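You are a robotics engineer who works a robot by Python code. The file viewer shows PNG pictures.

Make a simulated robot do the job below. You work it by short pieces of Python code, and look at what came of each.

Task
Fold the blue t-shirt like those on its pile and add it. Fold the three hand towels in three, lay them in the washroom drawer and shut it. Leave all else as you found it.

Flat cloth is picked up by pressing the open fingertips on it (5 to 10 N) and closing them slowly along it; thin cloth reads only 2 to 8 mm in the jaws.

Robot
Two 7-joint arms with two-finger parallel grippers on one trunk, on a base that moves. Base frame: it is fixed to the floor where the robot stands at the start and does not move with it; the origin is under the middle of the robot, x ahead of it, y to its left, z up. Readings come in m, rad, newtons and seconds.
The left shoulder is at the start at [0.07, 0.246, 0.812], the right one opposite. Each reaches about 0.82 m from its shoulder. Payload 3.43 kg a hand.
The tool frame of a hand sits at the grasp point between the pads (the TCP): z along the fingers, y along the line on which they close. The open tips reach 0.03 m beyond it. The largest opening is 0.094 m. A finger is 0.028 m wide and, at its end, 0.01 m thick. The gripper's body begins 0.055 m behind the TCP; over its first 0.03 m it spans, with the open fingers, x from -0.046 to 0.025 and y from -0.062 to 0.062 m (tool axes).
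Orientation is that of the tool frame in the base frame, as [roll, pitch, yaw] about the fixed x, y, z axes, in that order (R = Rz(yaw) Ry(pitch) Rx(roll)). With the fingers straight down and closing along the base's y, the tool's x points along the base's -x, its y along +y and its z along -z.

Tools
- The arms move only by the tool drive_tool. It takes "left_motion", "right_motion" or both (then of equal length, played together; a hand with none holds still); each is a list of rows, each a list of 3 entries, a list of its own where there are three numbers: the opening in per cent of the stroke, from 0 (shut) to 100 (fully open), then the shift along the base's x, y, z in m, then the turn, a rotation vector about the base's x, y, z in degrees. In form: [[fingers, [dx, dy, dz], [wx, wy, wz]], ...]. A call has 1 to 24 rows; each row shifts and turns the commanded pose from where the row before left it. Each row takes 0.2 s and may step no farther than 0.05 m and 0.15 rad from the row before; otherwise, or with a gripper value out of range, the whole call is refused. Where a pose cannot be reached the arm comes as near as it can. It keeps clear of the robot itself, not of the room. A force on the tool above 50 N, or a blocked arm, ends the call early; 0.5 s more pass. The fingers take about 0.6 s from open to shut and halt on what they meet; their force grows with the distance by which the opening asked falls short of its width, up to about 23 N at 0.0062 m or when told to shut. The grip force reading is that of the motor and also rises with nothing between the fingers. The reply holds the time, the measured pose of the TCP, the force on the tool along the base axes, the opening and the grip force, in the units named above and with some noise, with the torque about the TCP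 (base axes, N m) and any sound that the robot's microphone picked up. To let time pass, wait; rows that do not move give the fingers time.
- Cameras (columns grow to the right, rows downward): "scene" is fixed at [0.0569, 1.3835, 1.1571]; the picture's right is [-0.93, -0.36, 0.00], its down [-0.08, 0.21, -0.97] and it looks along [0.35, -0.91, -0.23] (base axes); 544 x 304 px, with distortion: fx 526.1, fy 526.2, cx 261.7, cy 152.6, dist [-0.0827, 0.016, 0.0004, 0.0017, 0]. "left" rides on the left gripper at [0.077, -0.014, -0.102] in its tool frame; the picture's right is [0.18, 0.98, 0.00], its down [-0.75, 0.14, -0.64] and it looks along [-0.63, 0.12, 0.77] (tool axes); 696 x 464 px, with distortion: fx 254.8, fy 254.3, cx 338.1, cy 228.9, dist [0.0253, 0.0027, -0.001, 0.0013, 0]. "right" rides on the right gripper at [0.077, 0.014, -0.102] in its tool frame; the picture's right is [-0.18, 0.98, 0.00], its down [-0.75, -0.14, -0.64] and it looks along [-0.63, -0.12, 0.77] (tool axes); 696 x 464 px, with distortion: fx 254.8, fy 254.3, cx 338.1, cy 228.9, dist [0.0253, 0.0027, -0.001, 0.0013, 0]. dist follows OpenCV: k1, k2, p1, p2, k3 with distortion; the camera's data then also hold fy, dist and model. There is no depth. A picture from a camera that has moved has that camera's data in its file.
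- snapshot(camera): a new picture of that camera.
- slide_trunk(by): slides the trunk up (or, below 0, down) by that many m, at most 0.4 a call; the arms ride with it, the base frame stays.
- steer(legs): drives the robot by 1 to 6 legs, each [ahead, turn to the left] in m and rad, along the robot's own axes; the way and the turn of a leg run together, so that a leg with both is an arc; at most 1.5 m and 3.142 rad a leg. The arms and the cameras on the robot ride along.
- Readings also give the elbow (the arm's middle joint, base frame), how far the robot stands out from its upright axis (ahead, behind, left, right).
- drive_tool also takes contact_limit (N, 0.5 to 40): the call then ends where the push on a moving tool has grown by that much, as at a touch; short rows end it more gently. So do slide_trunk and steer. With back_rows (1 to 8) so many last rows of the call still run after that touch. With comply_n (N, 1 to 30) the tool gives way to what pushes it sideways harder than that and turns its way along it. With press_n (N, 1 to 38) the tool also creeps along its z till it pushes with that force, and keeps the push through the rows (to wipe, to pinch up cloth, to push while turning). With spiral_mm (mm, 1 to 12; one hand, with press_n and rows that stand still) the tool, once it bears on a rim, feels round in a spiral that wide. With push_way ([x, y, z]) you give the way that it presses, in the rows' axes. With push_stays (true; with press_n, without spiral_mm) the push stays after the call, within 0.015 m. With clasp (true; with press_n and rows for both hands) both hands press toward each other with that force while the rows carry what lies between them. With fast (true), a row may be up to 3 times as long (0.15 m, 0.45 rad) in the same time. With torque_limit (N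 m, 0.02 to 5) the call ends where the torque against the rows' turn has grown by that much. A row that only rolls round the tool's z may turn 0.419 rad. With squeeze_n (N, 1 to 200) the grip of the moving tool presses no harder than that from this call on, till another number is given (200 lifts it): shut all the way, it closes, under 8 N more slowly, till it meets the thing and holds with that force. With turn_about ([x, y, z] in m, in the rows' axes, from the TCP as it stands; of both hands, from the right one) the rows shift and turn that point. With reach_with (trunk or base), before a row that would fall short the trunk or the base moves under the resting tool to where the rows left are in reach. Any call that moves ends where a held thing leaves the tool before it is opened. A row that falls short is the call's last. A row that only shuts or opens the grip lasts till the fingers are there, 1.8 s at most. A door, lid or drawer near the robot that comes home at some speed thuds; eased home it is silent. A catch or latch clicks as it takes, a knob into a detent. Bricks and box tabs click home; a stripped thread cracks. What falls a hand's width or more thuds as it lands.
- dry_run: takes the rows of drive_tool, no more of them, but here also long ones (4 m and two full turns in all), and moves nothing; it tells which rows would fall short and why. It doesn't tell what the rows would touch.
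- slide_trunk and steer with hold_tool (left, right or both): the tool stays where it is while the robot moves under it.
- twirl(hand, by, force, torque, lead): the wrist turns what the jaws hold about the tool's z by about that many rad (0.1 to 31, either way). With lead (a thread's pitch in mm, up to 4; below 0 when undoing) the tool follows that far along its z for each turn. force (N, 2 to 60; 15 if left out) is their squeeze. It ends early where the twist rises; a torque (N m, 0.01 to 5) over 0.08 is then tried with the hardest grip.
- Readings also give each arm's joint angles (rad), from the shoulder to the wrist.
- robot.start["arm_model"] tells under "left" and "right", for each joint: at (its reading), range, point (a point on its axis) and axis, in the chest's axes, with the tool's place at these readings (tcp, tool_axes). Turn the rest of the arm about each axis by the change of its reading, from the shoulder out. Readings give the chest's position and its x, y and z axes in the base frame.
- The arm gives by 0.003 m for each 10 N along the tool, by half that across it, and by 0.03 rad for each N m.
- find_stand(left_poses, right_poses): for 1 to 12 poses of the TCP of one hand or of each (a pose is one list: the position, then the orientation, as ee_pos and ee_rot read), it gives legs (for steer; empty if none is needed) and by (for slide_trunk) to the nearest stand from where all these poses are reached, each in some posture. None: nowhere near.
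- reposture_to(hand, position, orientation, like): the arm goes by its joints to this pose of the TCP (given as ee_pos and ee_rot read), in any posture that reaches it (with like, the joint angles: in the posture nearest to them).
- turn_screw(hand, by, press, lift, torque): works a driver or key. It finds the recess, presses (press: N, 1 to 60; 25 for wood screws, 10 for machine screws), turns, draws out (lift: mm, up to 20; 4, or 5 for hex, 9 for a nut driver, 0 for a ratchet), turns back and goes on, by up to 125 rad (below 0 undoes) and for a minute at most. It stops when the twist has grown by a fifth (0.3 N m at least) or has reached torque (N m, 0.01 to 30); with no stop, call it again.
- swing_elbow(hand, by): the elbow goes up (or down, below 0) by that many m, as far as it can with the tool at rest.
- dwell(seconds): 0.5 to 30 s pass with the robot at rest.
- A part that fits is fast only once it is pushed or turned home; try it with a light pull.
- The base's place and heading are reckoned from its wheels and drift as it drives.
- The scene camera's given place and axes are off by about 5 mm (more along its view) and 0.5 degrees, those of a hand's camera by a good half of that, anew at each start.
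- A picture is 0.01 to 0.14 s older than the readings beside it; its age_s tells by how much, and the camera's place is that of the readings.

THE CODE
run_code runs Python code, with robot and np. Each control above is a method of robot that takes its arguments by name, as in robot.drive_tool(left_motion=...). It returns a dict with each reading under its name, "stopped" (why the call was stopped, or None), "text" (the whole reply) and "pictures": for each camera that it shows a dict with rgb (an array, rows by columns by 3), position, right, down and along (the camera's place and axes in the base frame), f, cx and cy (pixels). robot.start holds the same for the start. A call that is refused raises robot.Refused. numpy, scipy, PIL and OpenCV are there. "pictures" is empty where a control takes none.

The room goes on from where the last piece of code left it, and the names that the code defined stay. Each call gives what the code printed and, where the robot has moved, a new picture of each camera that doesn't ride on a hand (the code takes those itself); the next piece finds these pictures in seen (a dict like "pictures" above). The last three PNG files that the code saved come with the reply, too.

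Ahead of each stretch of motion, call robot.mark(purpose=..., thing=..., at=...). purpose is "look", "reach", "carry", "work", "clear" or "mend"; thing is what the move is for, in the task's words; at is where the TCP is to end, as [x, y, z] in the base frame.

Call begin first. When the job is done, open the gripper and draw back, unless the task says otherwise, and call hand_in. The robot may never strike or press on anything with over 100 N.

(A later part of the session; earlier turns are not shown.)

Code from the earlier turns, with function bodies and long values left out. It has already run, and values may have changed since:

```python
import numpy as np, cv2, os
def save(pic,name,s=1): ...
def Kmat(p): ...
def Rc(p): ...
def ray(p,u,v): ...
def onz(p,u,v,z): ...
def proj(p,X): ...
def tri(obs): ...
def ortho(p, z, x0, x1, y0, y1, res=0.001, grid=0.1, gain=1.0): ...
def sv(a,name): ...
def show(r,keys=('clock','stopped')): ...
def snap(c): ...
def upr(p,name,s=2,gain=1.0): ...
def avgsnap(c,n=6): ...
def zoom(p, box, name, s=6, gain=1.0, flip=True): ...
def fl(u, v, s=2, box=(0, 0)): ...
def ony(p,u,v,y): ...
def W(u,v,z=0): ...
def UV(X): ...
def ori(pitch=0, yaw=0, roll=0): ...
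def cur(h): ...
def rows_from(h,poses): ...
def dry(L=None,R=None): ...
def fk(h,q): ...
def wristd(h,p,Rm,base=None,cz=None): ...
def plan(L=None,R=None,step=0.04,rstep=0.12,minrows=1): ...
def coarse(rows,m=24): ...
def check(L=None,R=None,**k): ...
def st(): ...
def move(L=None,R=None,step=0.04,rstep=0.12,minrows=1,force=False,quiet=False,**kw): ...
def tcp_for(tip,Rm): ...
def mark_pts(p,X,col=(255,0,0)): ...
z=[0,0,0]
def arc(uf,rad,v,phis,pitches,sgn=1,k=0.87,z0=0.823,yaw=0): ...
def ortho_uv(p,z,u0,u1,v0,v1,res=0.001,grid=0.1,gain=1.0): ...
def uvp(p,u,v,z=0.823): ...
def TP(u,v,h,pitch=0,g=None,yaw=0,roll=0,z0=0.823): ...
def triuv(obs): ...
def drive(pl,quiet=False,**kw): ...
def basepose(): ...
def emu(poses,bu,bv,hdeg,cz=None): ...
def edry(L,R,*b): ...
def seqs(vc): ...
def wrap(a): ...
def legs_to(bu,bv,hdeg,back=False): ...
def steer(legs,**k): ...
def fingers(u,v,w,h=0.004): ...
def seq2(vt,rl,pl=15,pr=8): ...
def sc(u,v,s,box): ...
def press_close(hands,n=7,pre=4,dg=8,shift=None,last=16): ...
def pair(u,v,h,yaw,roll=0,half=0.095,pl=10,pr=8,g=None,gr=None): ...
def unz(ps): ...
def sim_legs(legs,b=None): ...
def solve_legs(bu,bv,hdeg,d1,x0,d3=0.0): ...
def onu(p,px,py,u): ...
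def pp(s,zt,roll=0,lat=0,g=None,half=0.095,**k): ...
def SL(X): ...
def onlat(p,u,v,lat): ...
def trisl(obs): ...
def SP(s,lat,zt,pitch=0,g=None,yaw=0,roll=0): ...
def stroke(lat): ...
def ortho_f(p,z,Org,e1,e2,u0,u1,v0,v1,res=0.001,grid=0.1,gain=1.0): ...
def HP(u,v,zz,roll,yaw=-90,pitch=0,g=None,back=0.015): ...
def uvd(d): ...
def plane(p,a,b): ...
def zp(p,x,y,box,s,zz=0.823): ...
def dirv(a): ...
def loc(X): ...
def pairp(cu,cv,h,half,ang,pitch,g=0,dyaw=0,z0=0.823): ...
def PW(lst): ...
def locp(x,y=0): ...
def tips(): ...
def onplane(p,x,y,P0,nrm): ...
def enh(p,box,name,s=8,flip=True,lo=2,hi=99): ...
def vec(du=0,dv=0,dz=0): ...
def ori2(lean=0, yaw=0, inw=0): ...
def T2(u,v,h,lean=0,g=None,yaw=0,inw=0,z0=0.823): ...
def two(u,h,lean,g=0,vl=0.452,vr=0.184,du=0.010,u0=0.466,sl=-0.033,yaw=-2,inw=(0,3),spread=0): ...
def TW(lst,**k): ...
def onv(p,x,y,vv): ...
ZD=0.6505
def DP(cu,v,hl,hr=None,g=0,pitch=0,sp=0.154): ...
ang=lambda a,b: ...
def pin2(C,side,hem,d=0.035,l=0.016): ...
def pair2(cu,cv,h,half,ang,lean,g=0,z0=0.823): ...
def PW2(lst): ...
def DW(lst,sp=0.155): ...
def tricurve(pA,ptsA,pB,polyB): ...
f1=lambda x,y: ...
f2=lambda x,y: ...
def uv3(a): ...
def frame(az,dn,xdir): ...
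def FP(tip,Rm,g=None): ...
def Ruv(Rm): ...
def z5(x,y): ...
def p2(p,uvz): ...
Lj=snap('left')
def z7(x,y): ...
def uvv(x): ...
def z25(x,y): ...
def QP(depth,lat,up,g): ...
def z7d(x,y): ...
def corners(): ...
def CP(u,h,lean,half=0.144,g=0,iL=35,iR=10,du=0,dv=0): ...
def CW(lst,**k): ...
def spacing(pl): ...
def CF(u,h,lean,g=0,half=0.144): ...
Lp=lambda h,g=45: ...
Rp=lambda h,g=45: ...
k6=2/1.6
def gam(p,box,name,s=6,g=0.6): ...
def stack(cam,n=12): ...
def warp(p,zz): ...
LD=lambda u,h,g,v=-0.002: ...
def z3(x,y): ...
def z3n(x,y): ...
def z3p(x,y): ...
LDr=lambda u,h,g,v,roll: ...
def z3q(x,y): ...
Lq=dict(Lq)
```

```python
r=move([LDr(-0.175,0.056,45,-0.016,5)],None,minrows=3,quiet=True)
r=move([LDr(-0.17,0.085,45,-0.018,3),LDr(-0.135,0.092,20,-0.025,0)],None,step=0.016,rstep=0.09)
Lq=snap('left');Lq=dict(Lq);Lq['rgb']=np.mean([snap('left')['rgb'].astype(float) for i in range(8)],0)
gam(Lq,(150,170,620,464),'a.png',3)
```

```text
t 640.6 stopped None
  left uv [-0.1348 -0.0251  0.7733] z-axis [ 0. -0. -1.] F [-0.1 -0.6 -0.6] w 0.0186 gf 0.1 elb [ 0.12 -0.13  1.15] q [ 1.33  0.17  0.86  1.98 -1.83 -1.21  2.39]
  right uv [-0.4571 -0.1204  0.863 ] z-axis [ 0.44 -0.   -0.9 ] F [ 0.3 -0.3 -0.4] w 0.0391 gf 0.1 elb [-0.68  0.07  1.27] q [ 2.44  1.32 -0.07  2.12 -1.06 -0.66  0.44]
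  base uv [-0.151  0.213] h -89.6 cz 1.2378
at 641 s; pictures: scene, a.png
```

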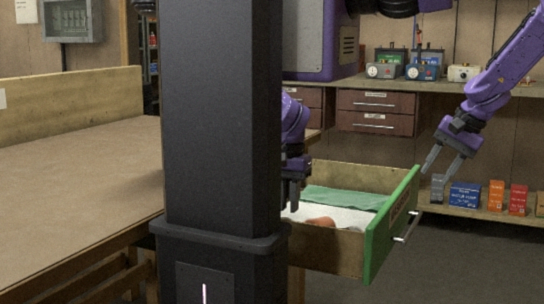

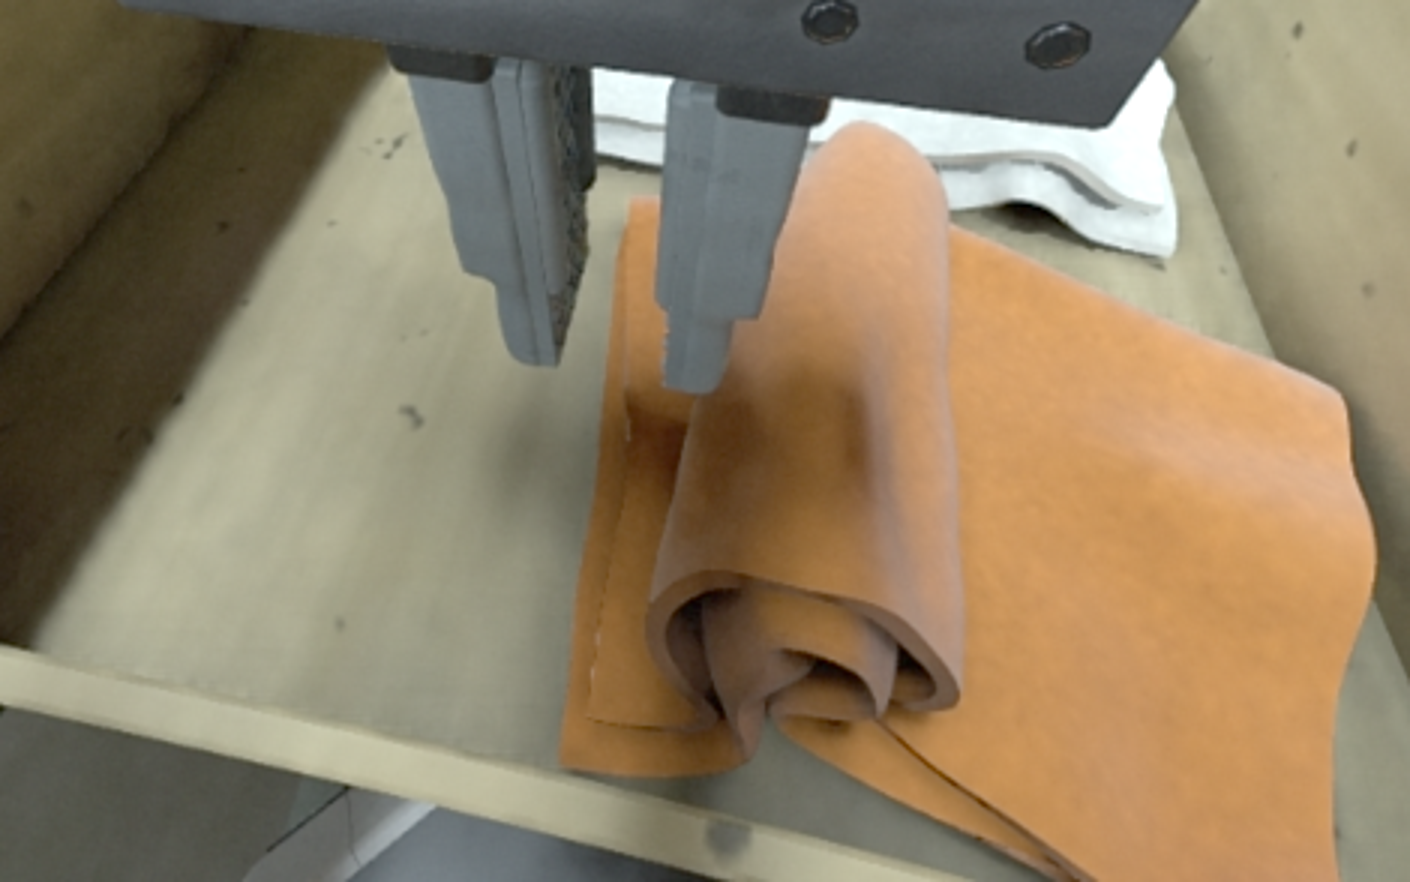

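```python
print(UV(Lq['position']))
print('lower end',[uvp(Lq,*z3q(*a),0.66) for a in [(560,765),(585,560),(605,350),(630,200)]])
print('top end',[uvp(Lq,*z3q(*a),0.665) for a in [(588,718),(612,560),(627,400),(623,260)]])
print('ruck left',[uvp(Lq,*z3q(*a),0.69) for a in [(646,630),(670,510),(690,410)]],'right',[uvp(Lq,*z3q(*a),0.69) for a in [(965,690),(955,450),(947,220)]])
print('near edge',[uvp(Lq,*z3q(*a),0.664) for a in [(700,775),(850,785),(1060,875)]],'far',[uvp(Lq,*z3q(*a),0.664) for a in [(640,198),(960,228),(1340,392)]],'right end',[uvp(Lq,*z3q(*a),0.664) for a in [(1335,720),(1338,875)]])
```

```text
[-0.15130239  0.05195023  0.8751    ]
lower end [array([-0.135,  0.041]), array([-0.131, -0.001]), array([-0.124, -0.061]), array([-0.12 , -0.123])]
top end [array([-0.139,  0.032]), array([-0.138, -0.001]), array([-0.134, -0.044]), array([-0.123, -0.093])]
ruck left [array([-0.15 ,  0.017]), array([-0.151, -0.008]), array([-0.152, -0.033])] right [array([-0.215,  0.015]), array([-0.217, -0.035]), array([-0.221, -0.109])]
near edge [array([-0.165,  0.037]), array([-0.197,  0.033]), array([-0.239,  0.038])] far [array([-0.124, -0.121]), array([-0.235, -0.129]), array([-0.336, -0.087])] right end [array([-0.303, -0.001]), array([-0.293,  0.026])]
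at 641 s; pictures: none, as the robot has not moved
```

```python
LDy=lambda u,h,g,v,roll,yaw=0:TP(u,v,h,0,g,yaw=-90+yaw,roll=roll,z0=ZD)
robot.mark(purpose='mend',thing='orange hand towel',at=[float(x) for x in LDy(-0.036,0.014,0,-0.058,25)[0]])
r=move([LDy(-0.122,0.045,0,-0.05,0),LDy(-0.135,0.02,0,-0.055,0),LDy(-0.140,0.014,0,-0.055,0)],None,step=0.016)
for i in range(3):
    r=drive({'left':[[0,z,z]]*3},quiet=True,press_n=6,push_way=[0,0,-1],push_stays=True);print(r['left_ft_force'],cur('left')[0][2])
    if r['left_ft_force'][2]>3.5: break
h0=tips()[0][2]-ZD
Lw=[LDy(-0.10,h0,0,-0.056,5,1),LDy(-0.06,h0+0.002,0,-0.058,17,3)]
print(check(Lw+[LDy(-0.036,h0+0.003,0,-0.059,25,5)],None,step=0.01))
r=move(Lw,None,step=0.01,press_n=6,push_way=[0,0,-1],push_stays=True)
Lq=snap('left');Lq=dict(Lq);Lq['rgb']=np.mean([snap('left')['rgb'].astype(float) for i in range(6)],0)
gam(Lq,(200,150,696,464),'a.png',3)
Rq=avgsnap('right');gam(Rq,(80,260,340,464),'b.png',4)
```

```text
t 642.3 stopped None
  left uv [-0.1402 -0.0548  0.6936] z-axis [ 0. -0. -1.] F [ 0.9 -0.6  0.2] w 0.0 gf 18.6 elb [ 0.11 -0.11  1.1 ] q [ 1.17  0.11  0.82  1.65 -1.89 -1.05  2.19]
  right uv [-0.4574 -0.1205  0.8629] z-axis [ 0.44 -0.   -0.9 ] F [ 0.2 -0.6  0. ] w 0.0391 gf 0.0 elb [-0.68  0.07  1.27] q [ 2.44  1.32 -0.07  2.12 -1.06 -0.66  0.44]
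  base uv [-0.151  0.213] h -89.6 cz 1.238
[1.2, -0.2, 3.2] 0.6898
[1.3, -0.6, 4.9] 0.6892
every row is in reach
t 646.1 stopped None
  left uv [-0.0709 -0.0587  0.6892] z-axis [ 0.29  0.02 -0.96] F [-2.6 -0.4  6.5] w 0.0 gf 18.2 elb [ 0.1  -0.12  1.12] q [ 1.22  0.07  0.72  1.62 -1.65 -1.25  2.25]
  right uv [-0.4575 -0.12    0.8629] z-axis [ 0.44 -0.   -0.9 ] F [ 0.  -0.5 -0.3] w 0.0391 gf 0.0 elb [-0.68  0.07  1.27] q [ 2.44  1.32 -0.07  2.12 -1.06 -0.66  0.44]
  base uv [-0.151  0.213] h -89.6 cz 1.238
at 646 s; pictures: scene, a.png, b.png
```

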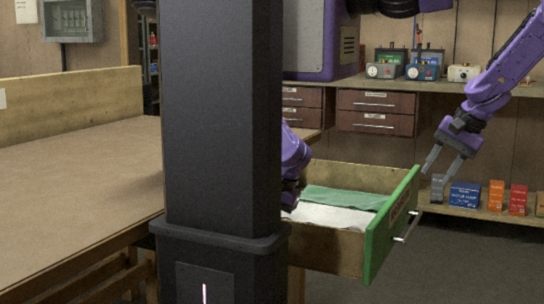

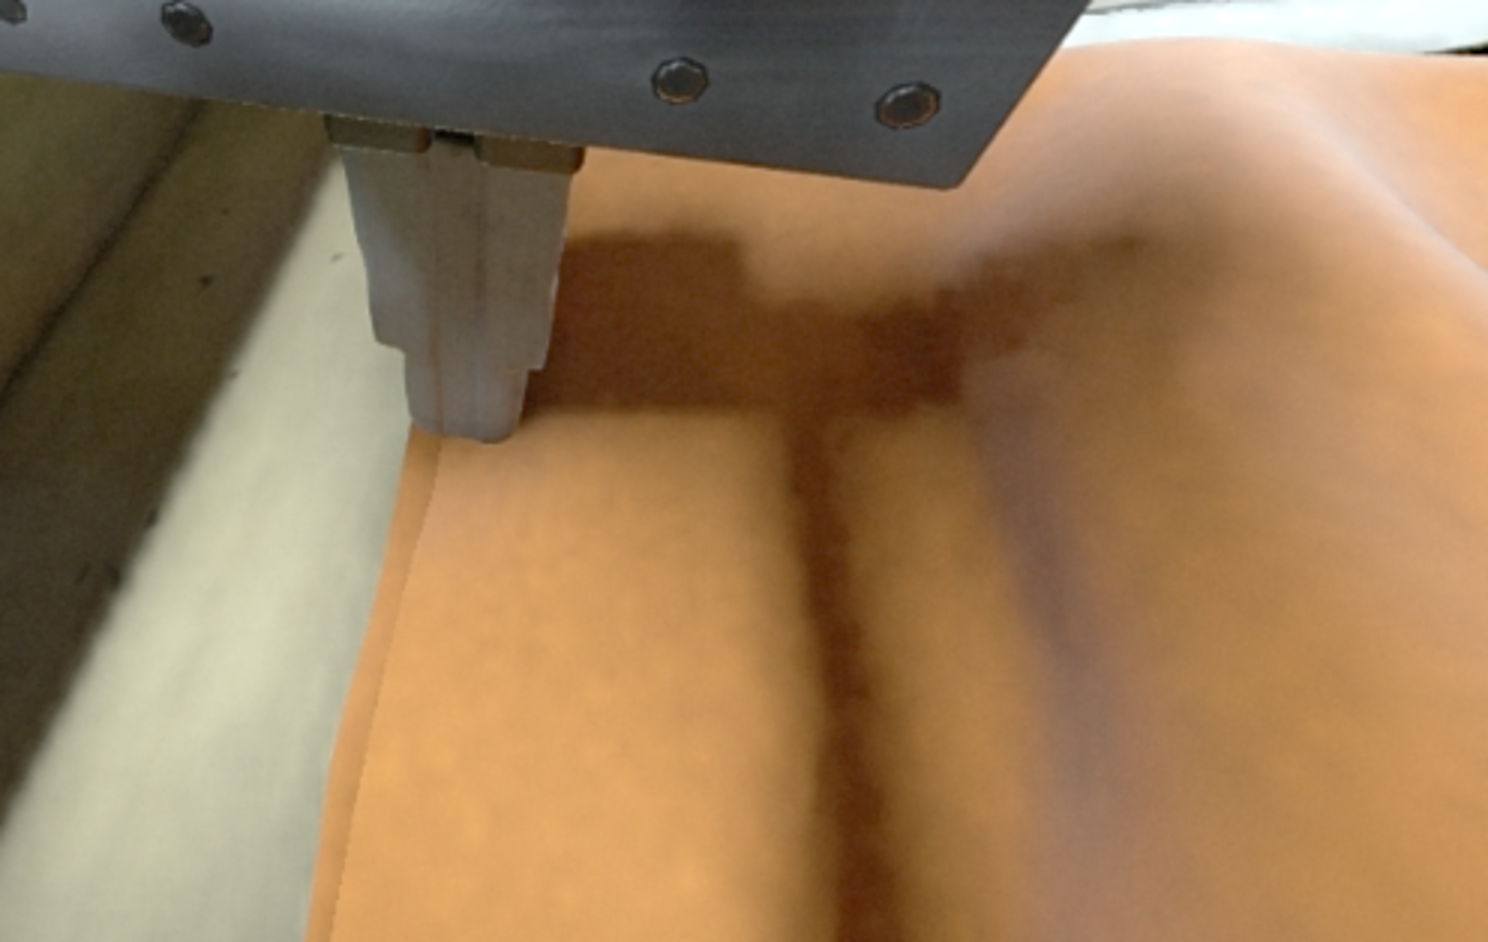

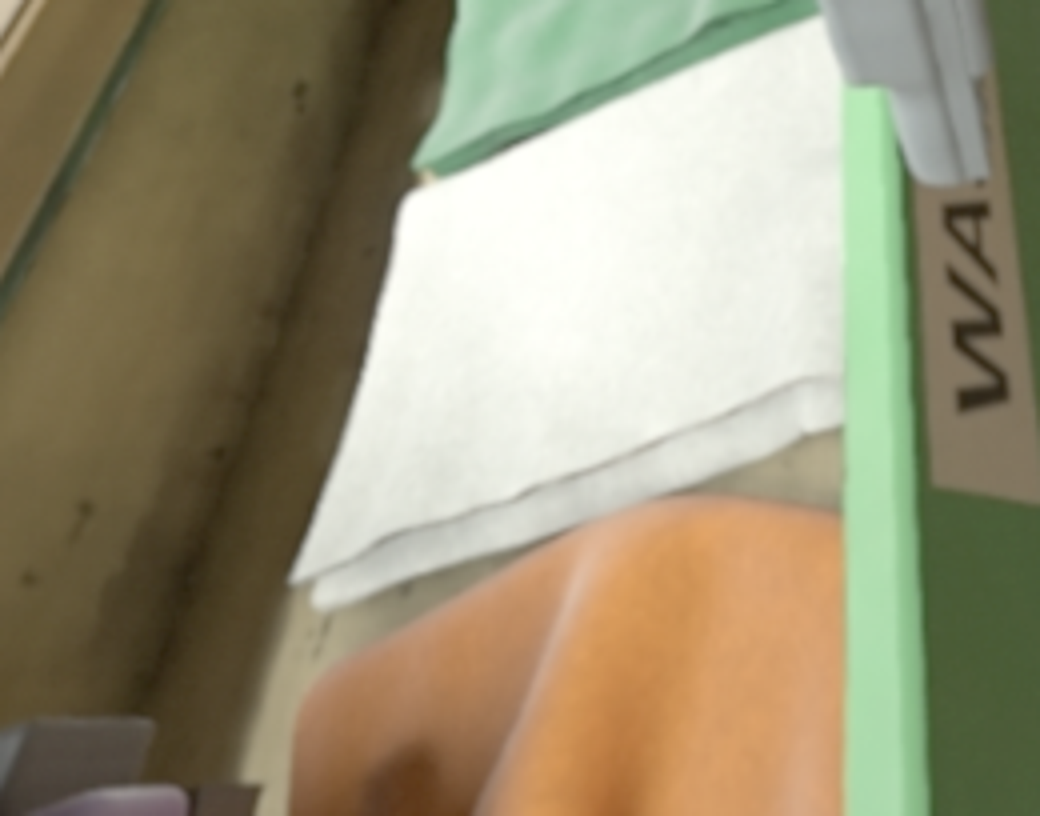

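```python
h0=tips()[0][2]-ZD
r=move([LDy(-0.036,h0+0.001,0,-0.059,27,5),LDy(-0.026,h0+0.002,0,-0.059,32,6)],None,step=0.01,press_n=6,push_way=[0,0,-1],push_stays=True)
Lq=snap('left');Lq=dict(Lq);Lq['rgb']=np.mean([snap('left')['rgb'].astype(float) for i in range(6)],0)
gam(Lq,(200,150,696,464),'a.png',3)
Rq=avgsnap('right');gam(Rq,(80,260,340,464),'b.png',4)
```

```text
t 647.3 stopped None
  left uv [-0.0418 -0.0608  0.6883] z-axis [ 0.53  0.05 -0.85] F [-1.7 -0.3  6.2] w 0.0 gf 18.0 elb [ 0.06 -0.12  1.11] q [ 1.2  -0.05  0.66  1.48 -1.37 -1.46  2.3 ]
  right uv [-0.4575 -0.1201  0.8629] z-axis [ 0.44 -0.   -0.9 ] F [ 0.1 -0.3 -0.4] w 0.0391 gf 0.2 elb [-0.68  0.07  1.27] q [ 2.44  1.32 -0.07  2.12 -1.06 -0.66  0.44]
  base uv [-0.151  0.213] h -89.6 cz 1.238
at 647 s; pictures: scene, a.png, b.png
```

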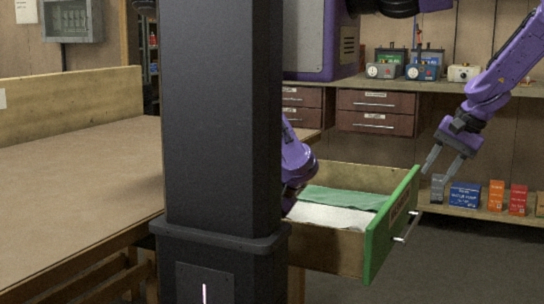

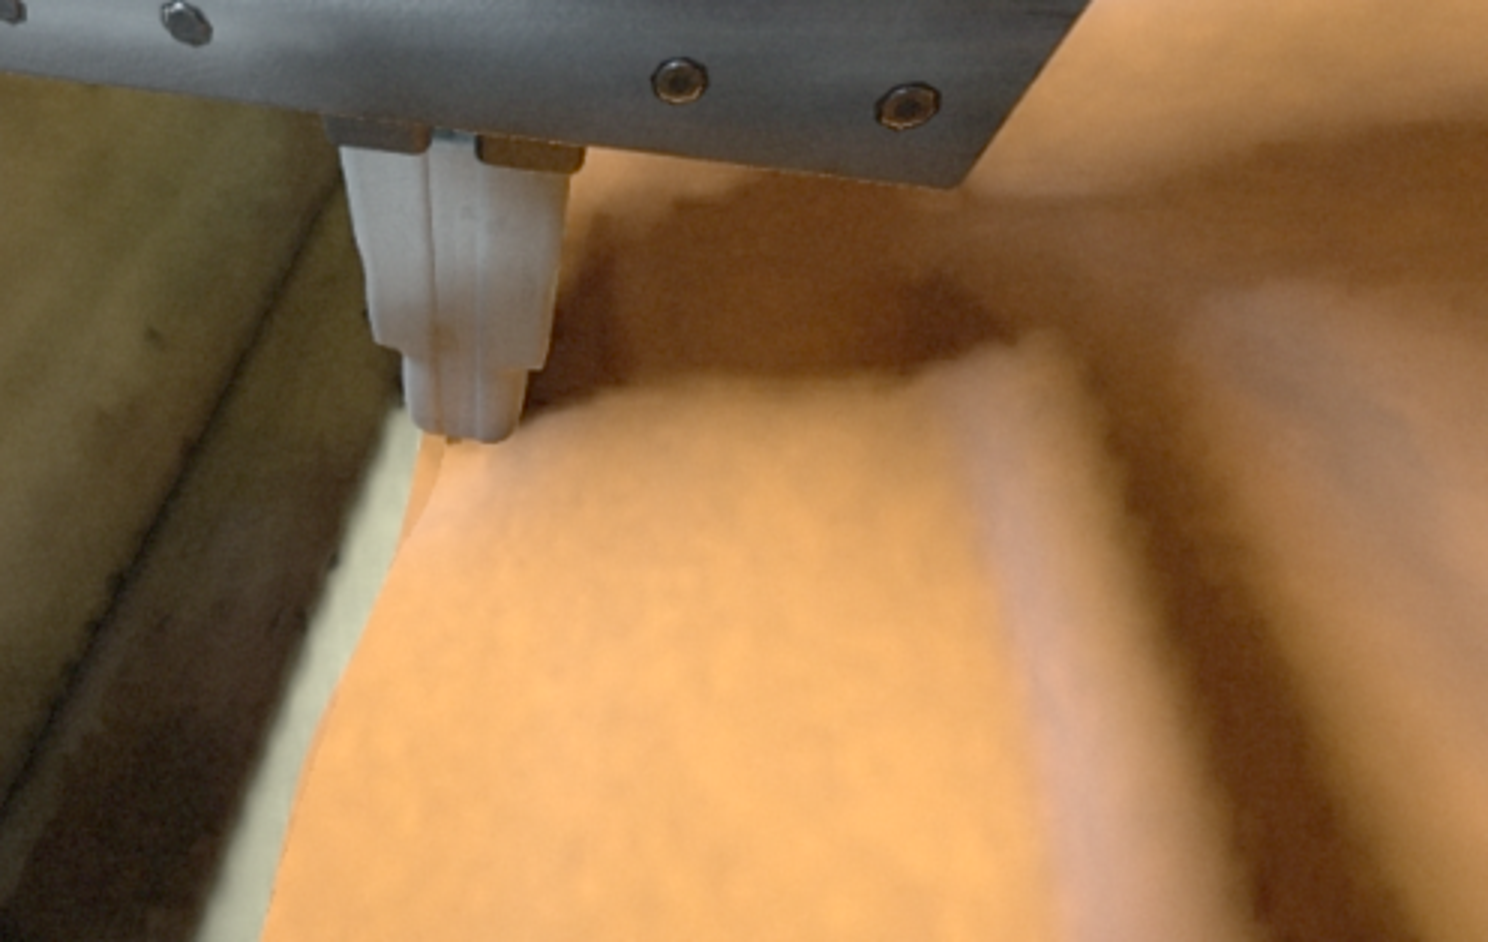

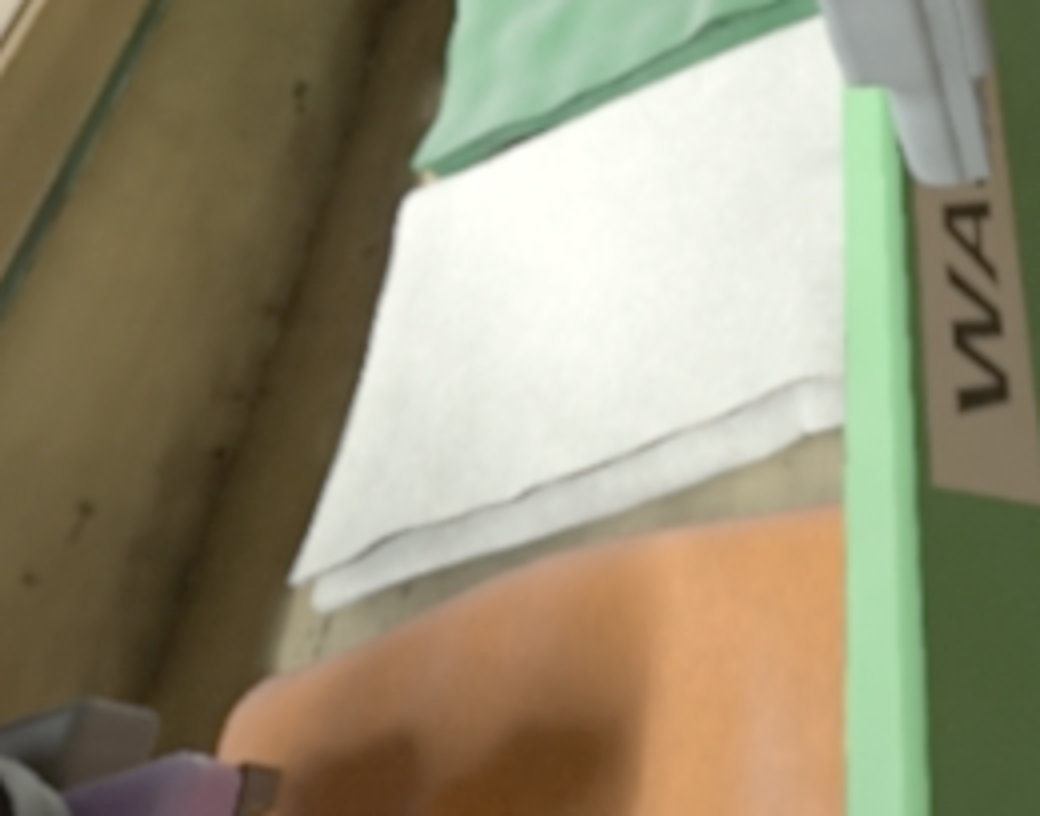

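```python
def z4(x,y): return ((x/4+80)*2,(y/4+260)*2)
print('far edge',[uvp(Rq,*z4(*a),0.665) for a in [(218,745),(240,700),(280,676),(450,600),(600,548),(840,508)]])
print('white',[uvp(Rq,*z4(*a),0.655) for a in [(318,610),(600,510),(835,430)]])
def z3r(x,y): return ((x/3+200)*2,(y/3+150)*2)
print('left end',[uvp(Lq,*z3r(*a),0.662) for a in [(420,440),(375,600),(310,760),(265,935)]])
```

```text
far edge [array([-0.01 , -0.113]), array([-0.014, -0.124]), array([-0.032, -0.127]), array([-0.109, -0.131]), array([-0.174, -0.13 ]), array([-0.269, -0.117])]
white [array([-0.027, -0.147]), array([-0.161, -0.145]), array([-0.26 , -0.143])]
left end [array([-0.018, -0.046]), array([-0.021, -0.017]), array([-0.018,  0.007]), array([-0.021,  0.026])]
at 647 s; pictures: none, as the robot has not moved
```

```python
h0=tips()[0][2]-ZD
r=move([LDy(-0.024,h0,0,-0.059,32,2)],None,minrows=2,press_n=6,push_way=[0,0,-1],quiet=True)
r=move([LDy(-0.034,0.04,0,-0.058,28,2),LDy(-0.10,0.085,30,-0.04,10,1),LDy(-0.175,0.105,50,-0.022,0,0)],None,step=0.025)
Lq=snap('left');Lq=dict(Lq);Lq['rgb']=np.mean([snap('left')['rgb'].astype(float) for i in range(6)],0)
gam(Lq,(120,170,620,464),'a.png',3)
```

```text
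t 650.4 stopped None
  left uv [-0.1739 -0.0216  0.7844] z-axis [ 0.01  0.   -1.  ] F [ 0.7 -0.5 -0.5] w 0.0467 gf 0.0 elb [ 0.08 -0.14  1.16] q [ 1.37  0.02  0.88  1.91 -1.72 -1.2   2.41]
  right uv [-0.4573 -0.1203  0.8629] z-axis [ 0.44 -0.   -0.9 ] F [ 0.2 -0.5 -0.1] w 0.0391 gf 0.2 elb [-0.68  0.07  1.27] q [ 2.43  1.32 -0.07  2.12 -1.06 -0.66  0.44]
  base uv [-0.151  0.213] h -89.6 cz 1.2388
at 650 s; pictures: scene, a.png
```

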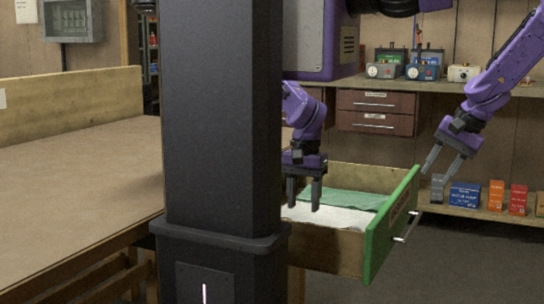

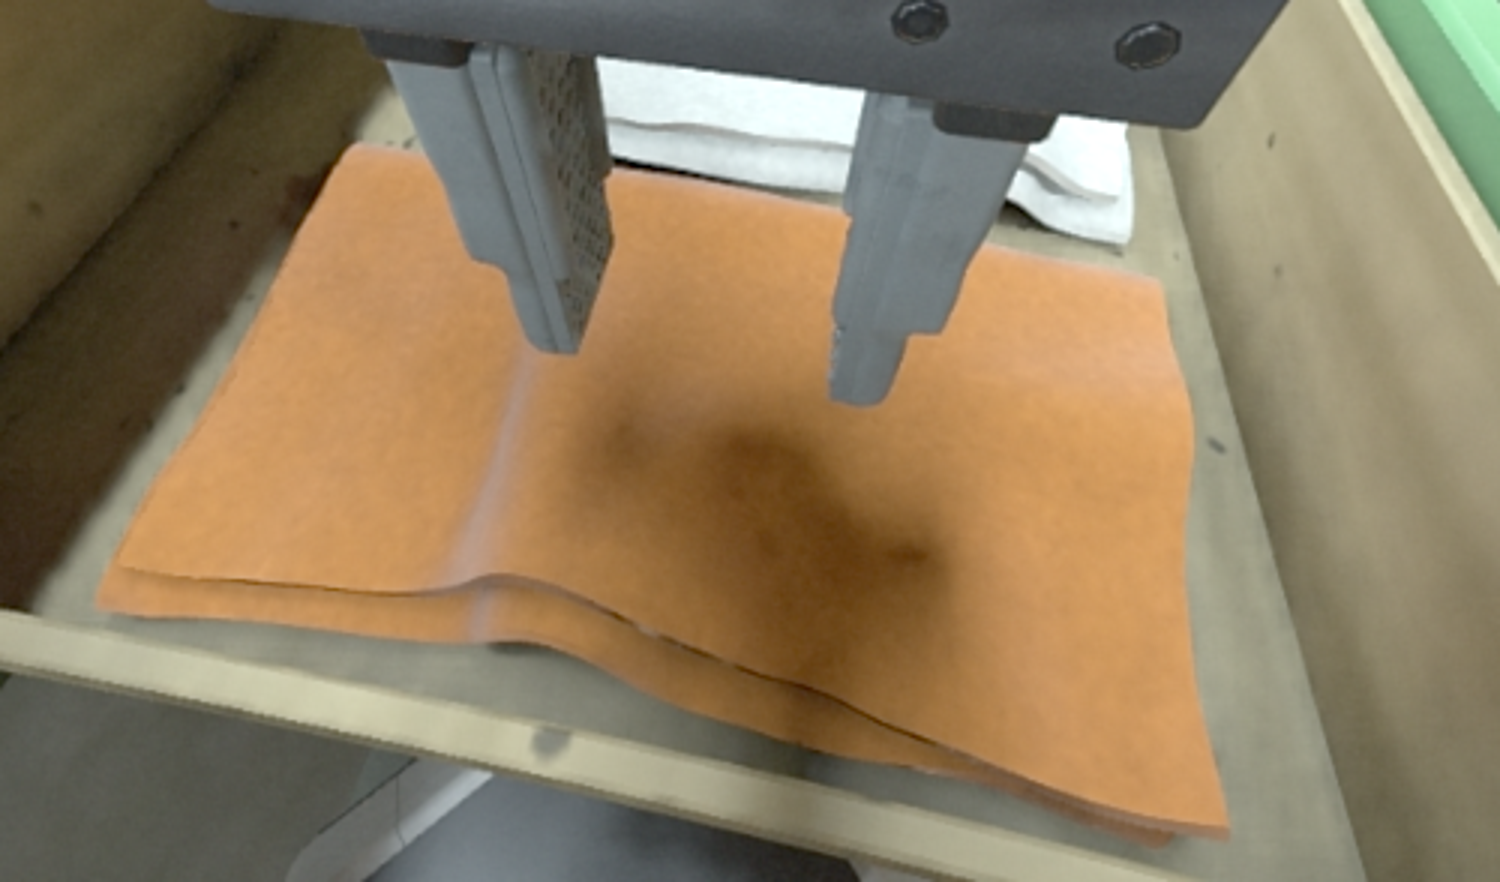

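```python
print('corners',[uvp(Lq,*z3n(*a),0.665) for a in [(100,605),(352,146),(1160,281),(1228,835),(1165,848)]])
print('near edge',[uvp(Lq,*z3n(*a),0.665) for a in [(300,628),(500,643),(660,698),(850,758)]],'far',[uvp(Lq,*z3n(*a),0.665) for a in [(620,168),(840,210),(1000,248)]])
Rq=avgsnap('right');upr(Rq,'a.png')
S=avgsnap('scene');zoom(S,(270,140,470,300),'b.png',s=6,flip=False)
```

```text
corners [array([-0.026,  0.036]), array([-0.011, -0.126]), array([-0.313, -0.115]), array([-0.299,  0.032]), array([-0.285,  0.037])]
near edge [array([-0.079,  0.033]), array([-0.13 ,  0.027]), array([-0.172,  0.032]), array([-0.217,  0.035])] far [array([-0.118, -0.133]), array([-0.204, -0.127]), array([-0.261, -0.12 ])]
at 650 s; pictures: a.png, b.png
```

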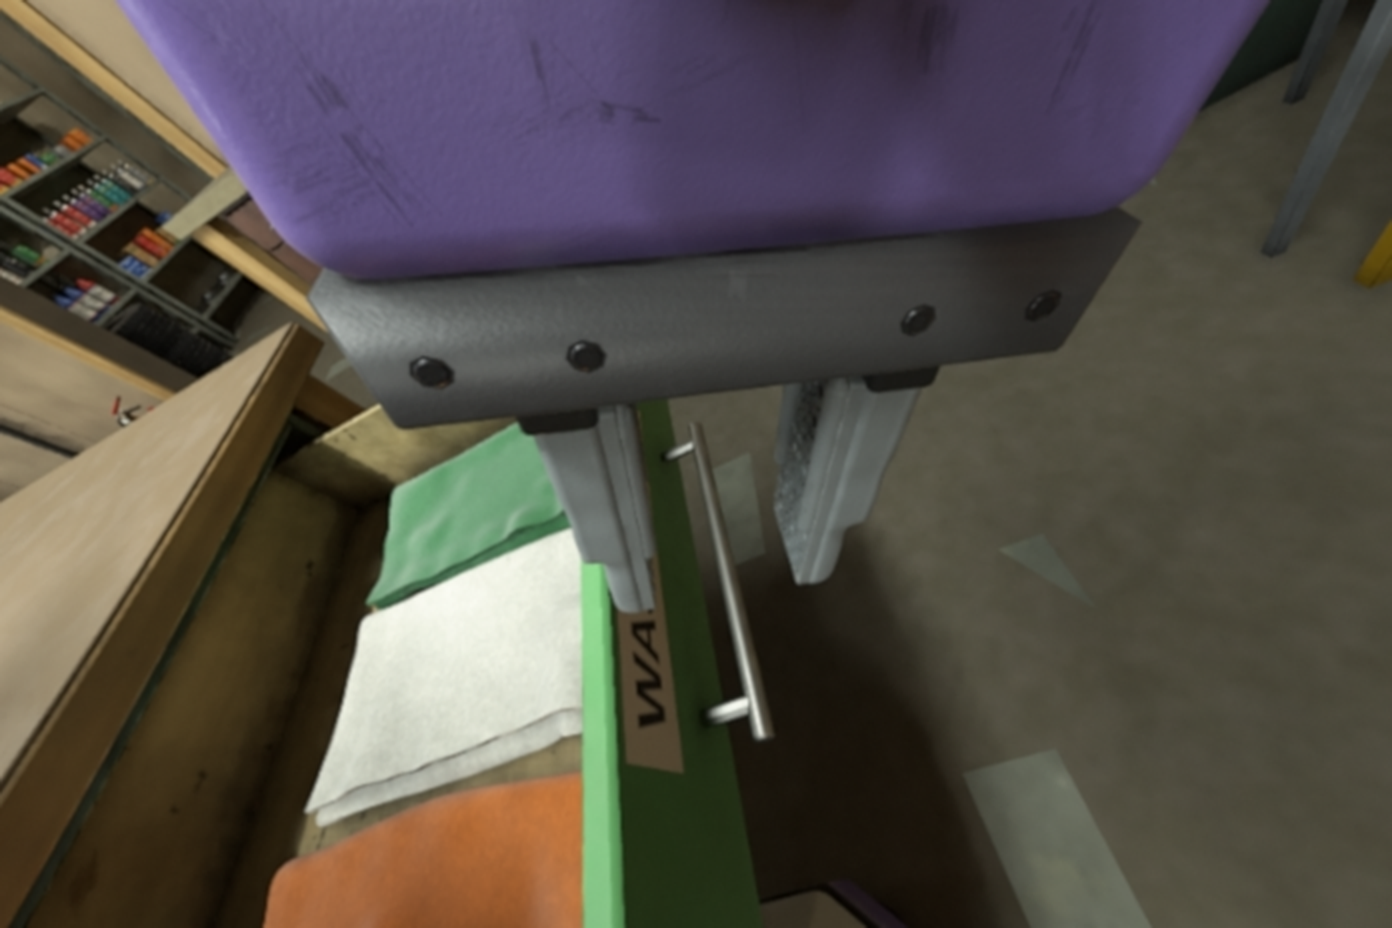

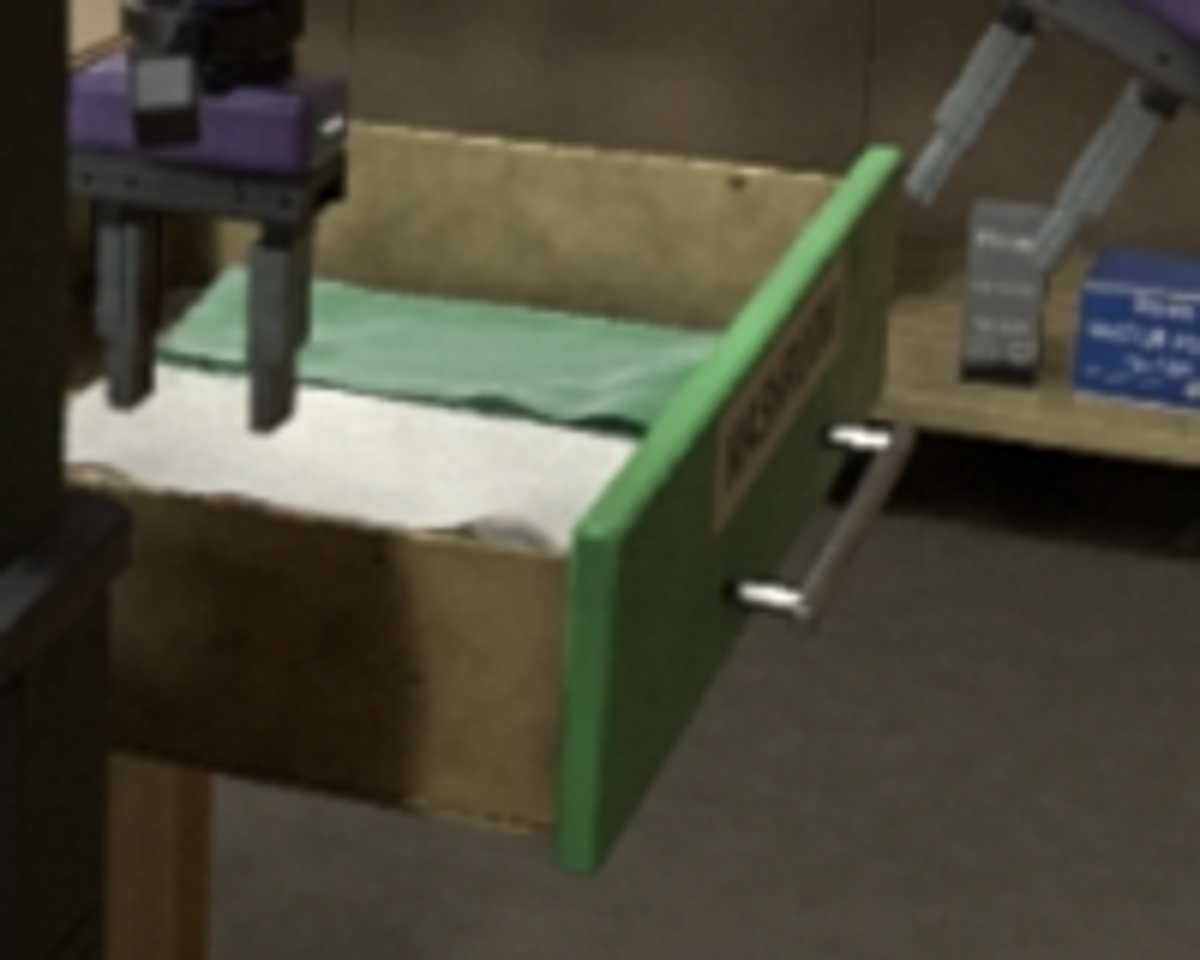

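```python
print('bar',uvp(Rq,763,733,0.673),uvp(Rq,696,426,0.673),uvp(Rq,728,580,0.673))
hu=-0.389;hv=-0.205
Lw=[LD(-0.15,0.21,50,-0.06),TP(-0.03,-0.16,0.13,0,50,yaw=-90),TP(0.10,-0.19,0.16,0,50,yaw=-90)]
Rw=[HP(-0.485,-0.17,0.79,42,g=42,back=0.015),HP(hu,hv,0.673,62,g=42,back=0.095),HP(hu,hv,0.673,65,g=40,back=0.06)]
print(check(Lw,Rw,step=0.035))
print([UV(a[0]+0.03*a[1][:,2]).round(3) for a in Rw])
```

```text
bar [-0.392 -0.105] [-0.395 -0.338] [-0.392 -0.196]
every row is in reach
[array([-0.475, -0.17 ,  0.779]), array([-0.446, -0.205,  0.704]), array([-0.416, -0.205,  0.686])]
at 650 s; pictures: scene
```

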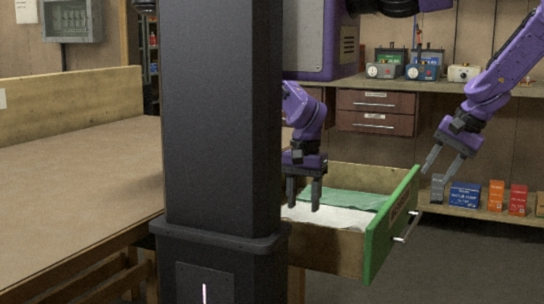

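```python
robot.mark(purpose='reach',thing='washroom drawer',at=[float(x) for x in HP(-0.391,hv,0.673,65,back=0.015)[0]])
r=move(Lw,Rw,step=0.035)
Rs=avgsnap('right');upr(Rs,'a.png',s=1.6)
Ls=avgsnap('left');upr(Ls,'b.png',s=1.6)
```

```text
t 653.7 stopped None
  left uv [ 0.1001 -0.191   1.0122] z-axis [-0.01 -0.   -1.  ] F [ 0.   0.  -0.8] w 0.0467 gf 0.0 elb [0.35 0.02 1.28] q [ 2.    1.19  1.    2.21 -1.08 -1.59  1.44]
  right uv [-0.4437 -0.2056  0.6985] z-axis [ 0.91  0.01 -0.42] F [ 0.2  0.9 -1.8] w 0.0391 gf 0.1 elb [-0.55 -0.03  1.06] q [ 0.81  0.65  1.06  0.59  0.64 -1.55 -0.56]
  base uv [-0.151  0.213] h -89.6 cz 1.2379
at 654 s; pictures: scene, a.png, b.png
```

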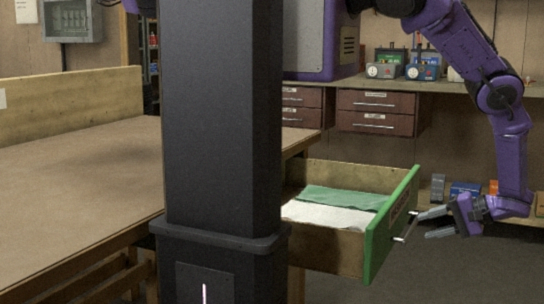

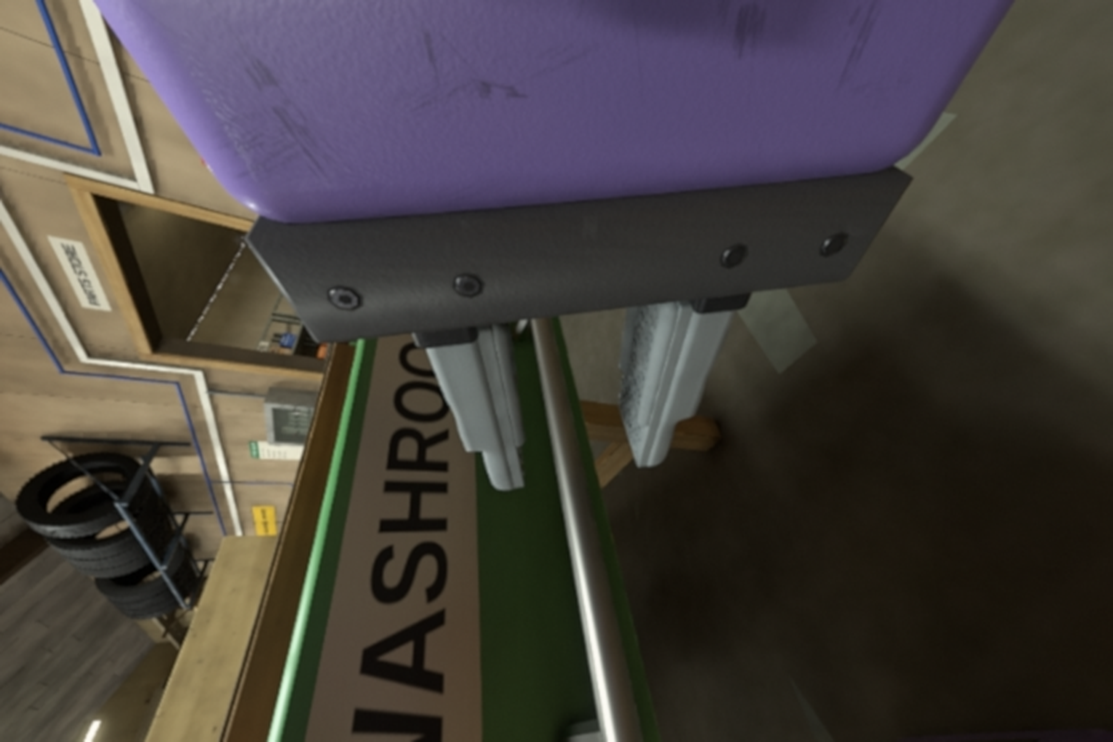

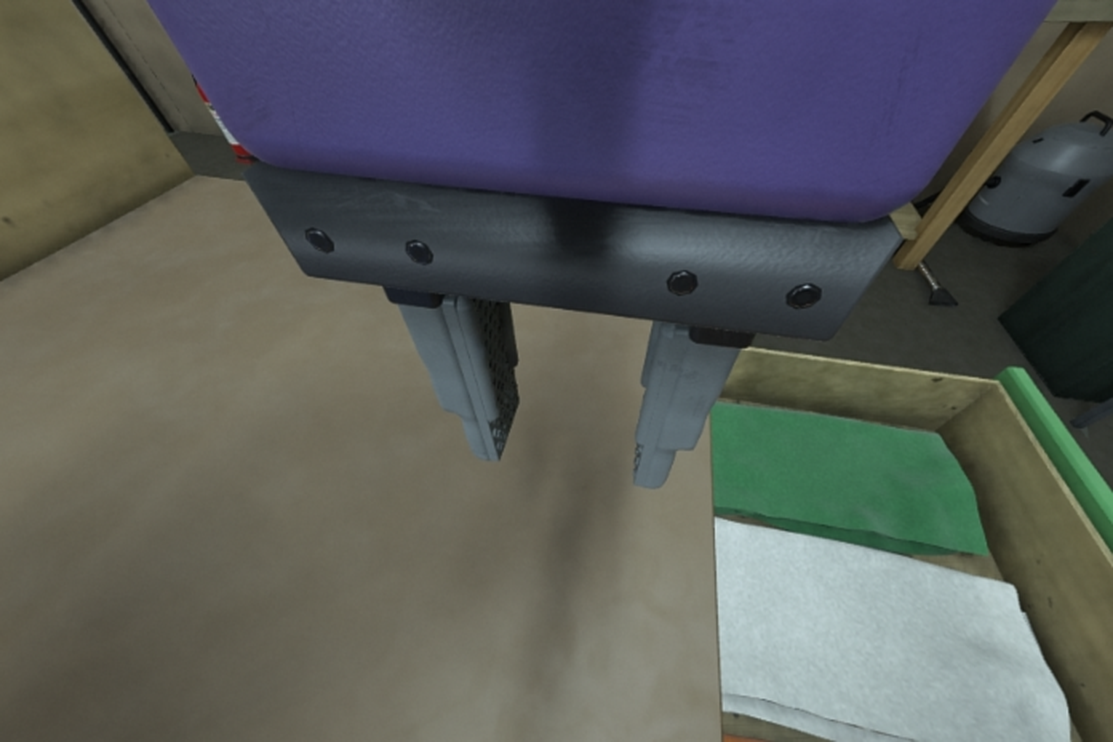

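```python
res=tricurve(Rs,[fl(x*k6,y*k6) for x,y in [(556,400),(572,480),(598,630)]],Rq,[fl(763,735),fl(728,580),fl(696,426)]);print(res)
bu=float(np.mean([a[0][0] for a in res]));bz=float(np.mean([a[0][2] for a in res]));print(bu,bz)
assert abs(bu+0.391)<0.005 and abs(bz-0.673)<0.005
r=move(None,[HP(bu,hv,bz,65,g=30,back=0.015)],step=0.02,quiet=True)
r=drive({'right':[[0,z,z],[0,z,z]]})
print(check(None,[HP(bu+0.365,hv,bz,65,g=0,back=0.015)],step=0.03))
```

```text
[(array([-0.393, -0.243,  0.674]), 0.0001), (array([-0.392, -0.202,  0.674]), 0.0002), (array([-0.393, -0.148,  0.675]), 0.0002)]
-0.39266666666666666 0.6743333333333333
t 655.6 stopped None
  left uv [ 0.1007 -0.1904  1.0121] z-axis [-0.01 -0.   -1.  ] F [-0.3 -0.2 -0.3] w 0.0467 gf 0.1 elb [0.35 0.02 1.28] q [ 2.    1.19  1.    2.21 -1.08 -1.59  1.45]
  right uv [-0.4055 -0.2048  0.6817] z-axis [ 0.91 -0.   -0.42] F [-0.3  1.3  0.6] w 0.0129 gf 23.1 elb [-0.53 -0.03  1.04] q [ 0.78  0.58  1.06  0.58  0.64 -1.48 -0.61]
  base uv [-0.151  0.213] h -89.6 cz 1.2379
every row is in reach
at 656 s; pictures: scene
```

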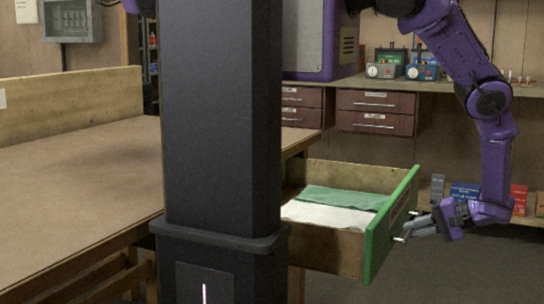

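```python
ds=[0.006,0.012,0.019,0.025]+[0.028]*8+[0.023,0.016,0.010,0.005];print(sum(ds))
robot.mark(purpose='work',thing='washroom drawer',at=[float(x) for x in cur('right')[0]+np.array(vec(0.36,0,0))])
r=drive({'right':[[0,[float(x) for x in vec(d_,0,0)],z] for d_ in ds]},comply_n=8)
```

```text
0.34
t 659.3 stopped None
  left uv [ 0.1002 -0.1903  1.0124] z-axis [-0. -0. -1.] F [ 0.1 -0.1 -0.6] w 0.0467 gf 0.1 elb [0.35 0.02 1.28] q [ 2.    1.19  1.    2.21 -1.08 -1.59  1.45]
  right uv [-0.0678 -0.2052  0.6817] z-axis [ 0.91 -0.   -0.42] F [-4.3  1.5  2.3] w 0.0129 gf 23.2 elb [-0.38 -0.06  1.03] q [ 0.81  0.04  1.03  0.66  0.56 -0.79 -0.74]
  base uv [-0.151  0.213] h -89.6 cz 1.2379
at 659 s; pictures: scene
```

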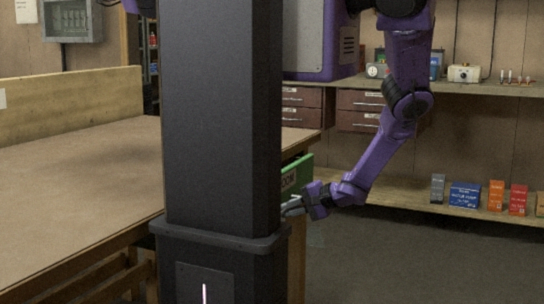

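```python
ds=[0.005,0.005,0.004,0.004,0.003,0.002,0.002,0.002,0.002,0.002,0.002]
r=drive({'right':[[0,[float(x) for x in vec(d_,0,0)],z] for d_ in ds]},contact_limit=7)
print(r['text'].split('\n')[0:3]);print('travel',UV(cur('right')[0])[0]+0.4055)
```

```text
NOTE ['heard: click', "stopped in row 9 (right hand): the force on the tool changed by as much as was asked; the commanded pose now lies on the row's line, as far along as the tool got"]
t 661.6 stopped stopped in row 9 (right hand): the force on the tool changed by as much as was asked; the commanded pose now lies on the row's line, as far along as the tool got
  left uv [ 0.101  -0.1899  1.0123] z-axis [-0.01 -0.   -1.  ] F [ 0.3 -0.3 -0.5] w 0.0467 gf 0.0 elb [0.35 0.02 1.28] q [ 2.    1.19  1.    2.21 -1.08 -1.59  1.45]
  right uv [-0.0453 -0.2052  0.6816] z-axis [ 0.91 -0.01 -0.42] F [-1.8  0.8 -1.5] w 0.0129 gf 22.7 elb [-0.36 -0.05  1.02] q [ 0.79 -0.04  1.03  0.57  0.55 -0.79 -0.71]
  base uv [-0.151  0.213] h -89.6 cz 1.2378
['clock: 661.6', 'left_ee_pos: [0.6594, 0.0773, 1.0123]', 'left_ee_rot: [-3.136, 0.003, 1.505]']
travel 0.3601704579472084
at 662 s; pictures: scene
```

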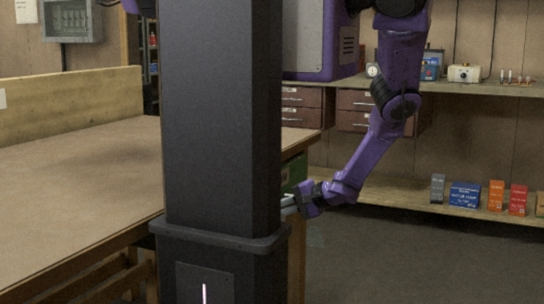

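```python
p,Rm=cur('right')
pb=p-0.06*Rm[:,2];pc=p-0.15*Rm[:,2]+np.array([0,0,0.04])
robot.mark(purpose='clear',thing='washroom drawer',at=[float(x) for x in pc])
r=drive({'right':[[40,z,z]]},quiet=True)
r=move(None,[(pb,Rm,42),(pc,Rm,55)],step=0.025)
Rt=avgsnap('right');upr(Rt,'a.png',s=1.6)
S=avgsnap('scene');zoom(S,(240,110,420,290),'b.png',s=5,flip=False)
zoom(Lj,(50,190,260,300),'c.png',s=5)
```

```text
t 664.2 stopped None
  left uv [ 0.1008 -0.1902  1.0121] z-axis [-0.01 -0.   -1.  ] F [-0.1 -0.4 -1. ] w 0.0467 gf 0.0 elb [0.35 0.02 1.28] q [ 2.    1.19  1.    2.21 -1.08 -1.59  1.45]
  right uv [-0.1816 -0.2049  0.785 ] z-axis [ 0.91 -0.   -0.42] F [ 0.6  0.9 -2.1] w 0.0517 gf 0.0 elb [-0.54 -0.09  1.12] q [ 1.16  0.59  0.97  1.44  0.49 -0.61 -0.81]
  base uv [-0.151  0.213] h -89.6 cz 1.2379
at 664 s; pictures: scene, a.png, b.png, c.png
```

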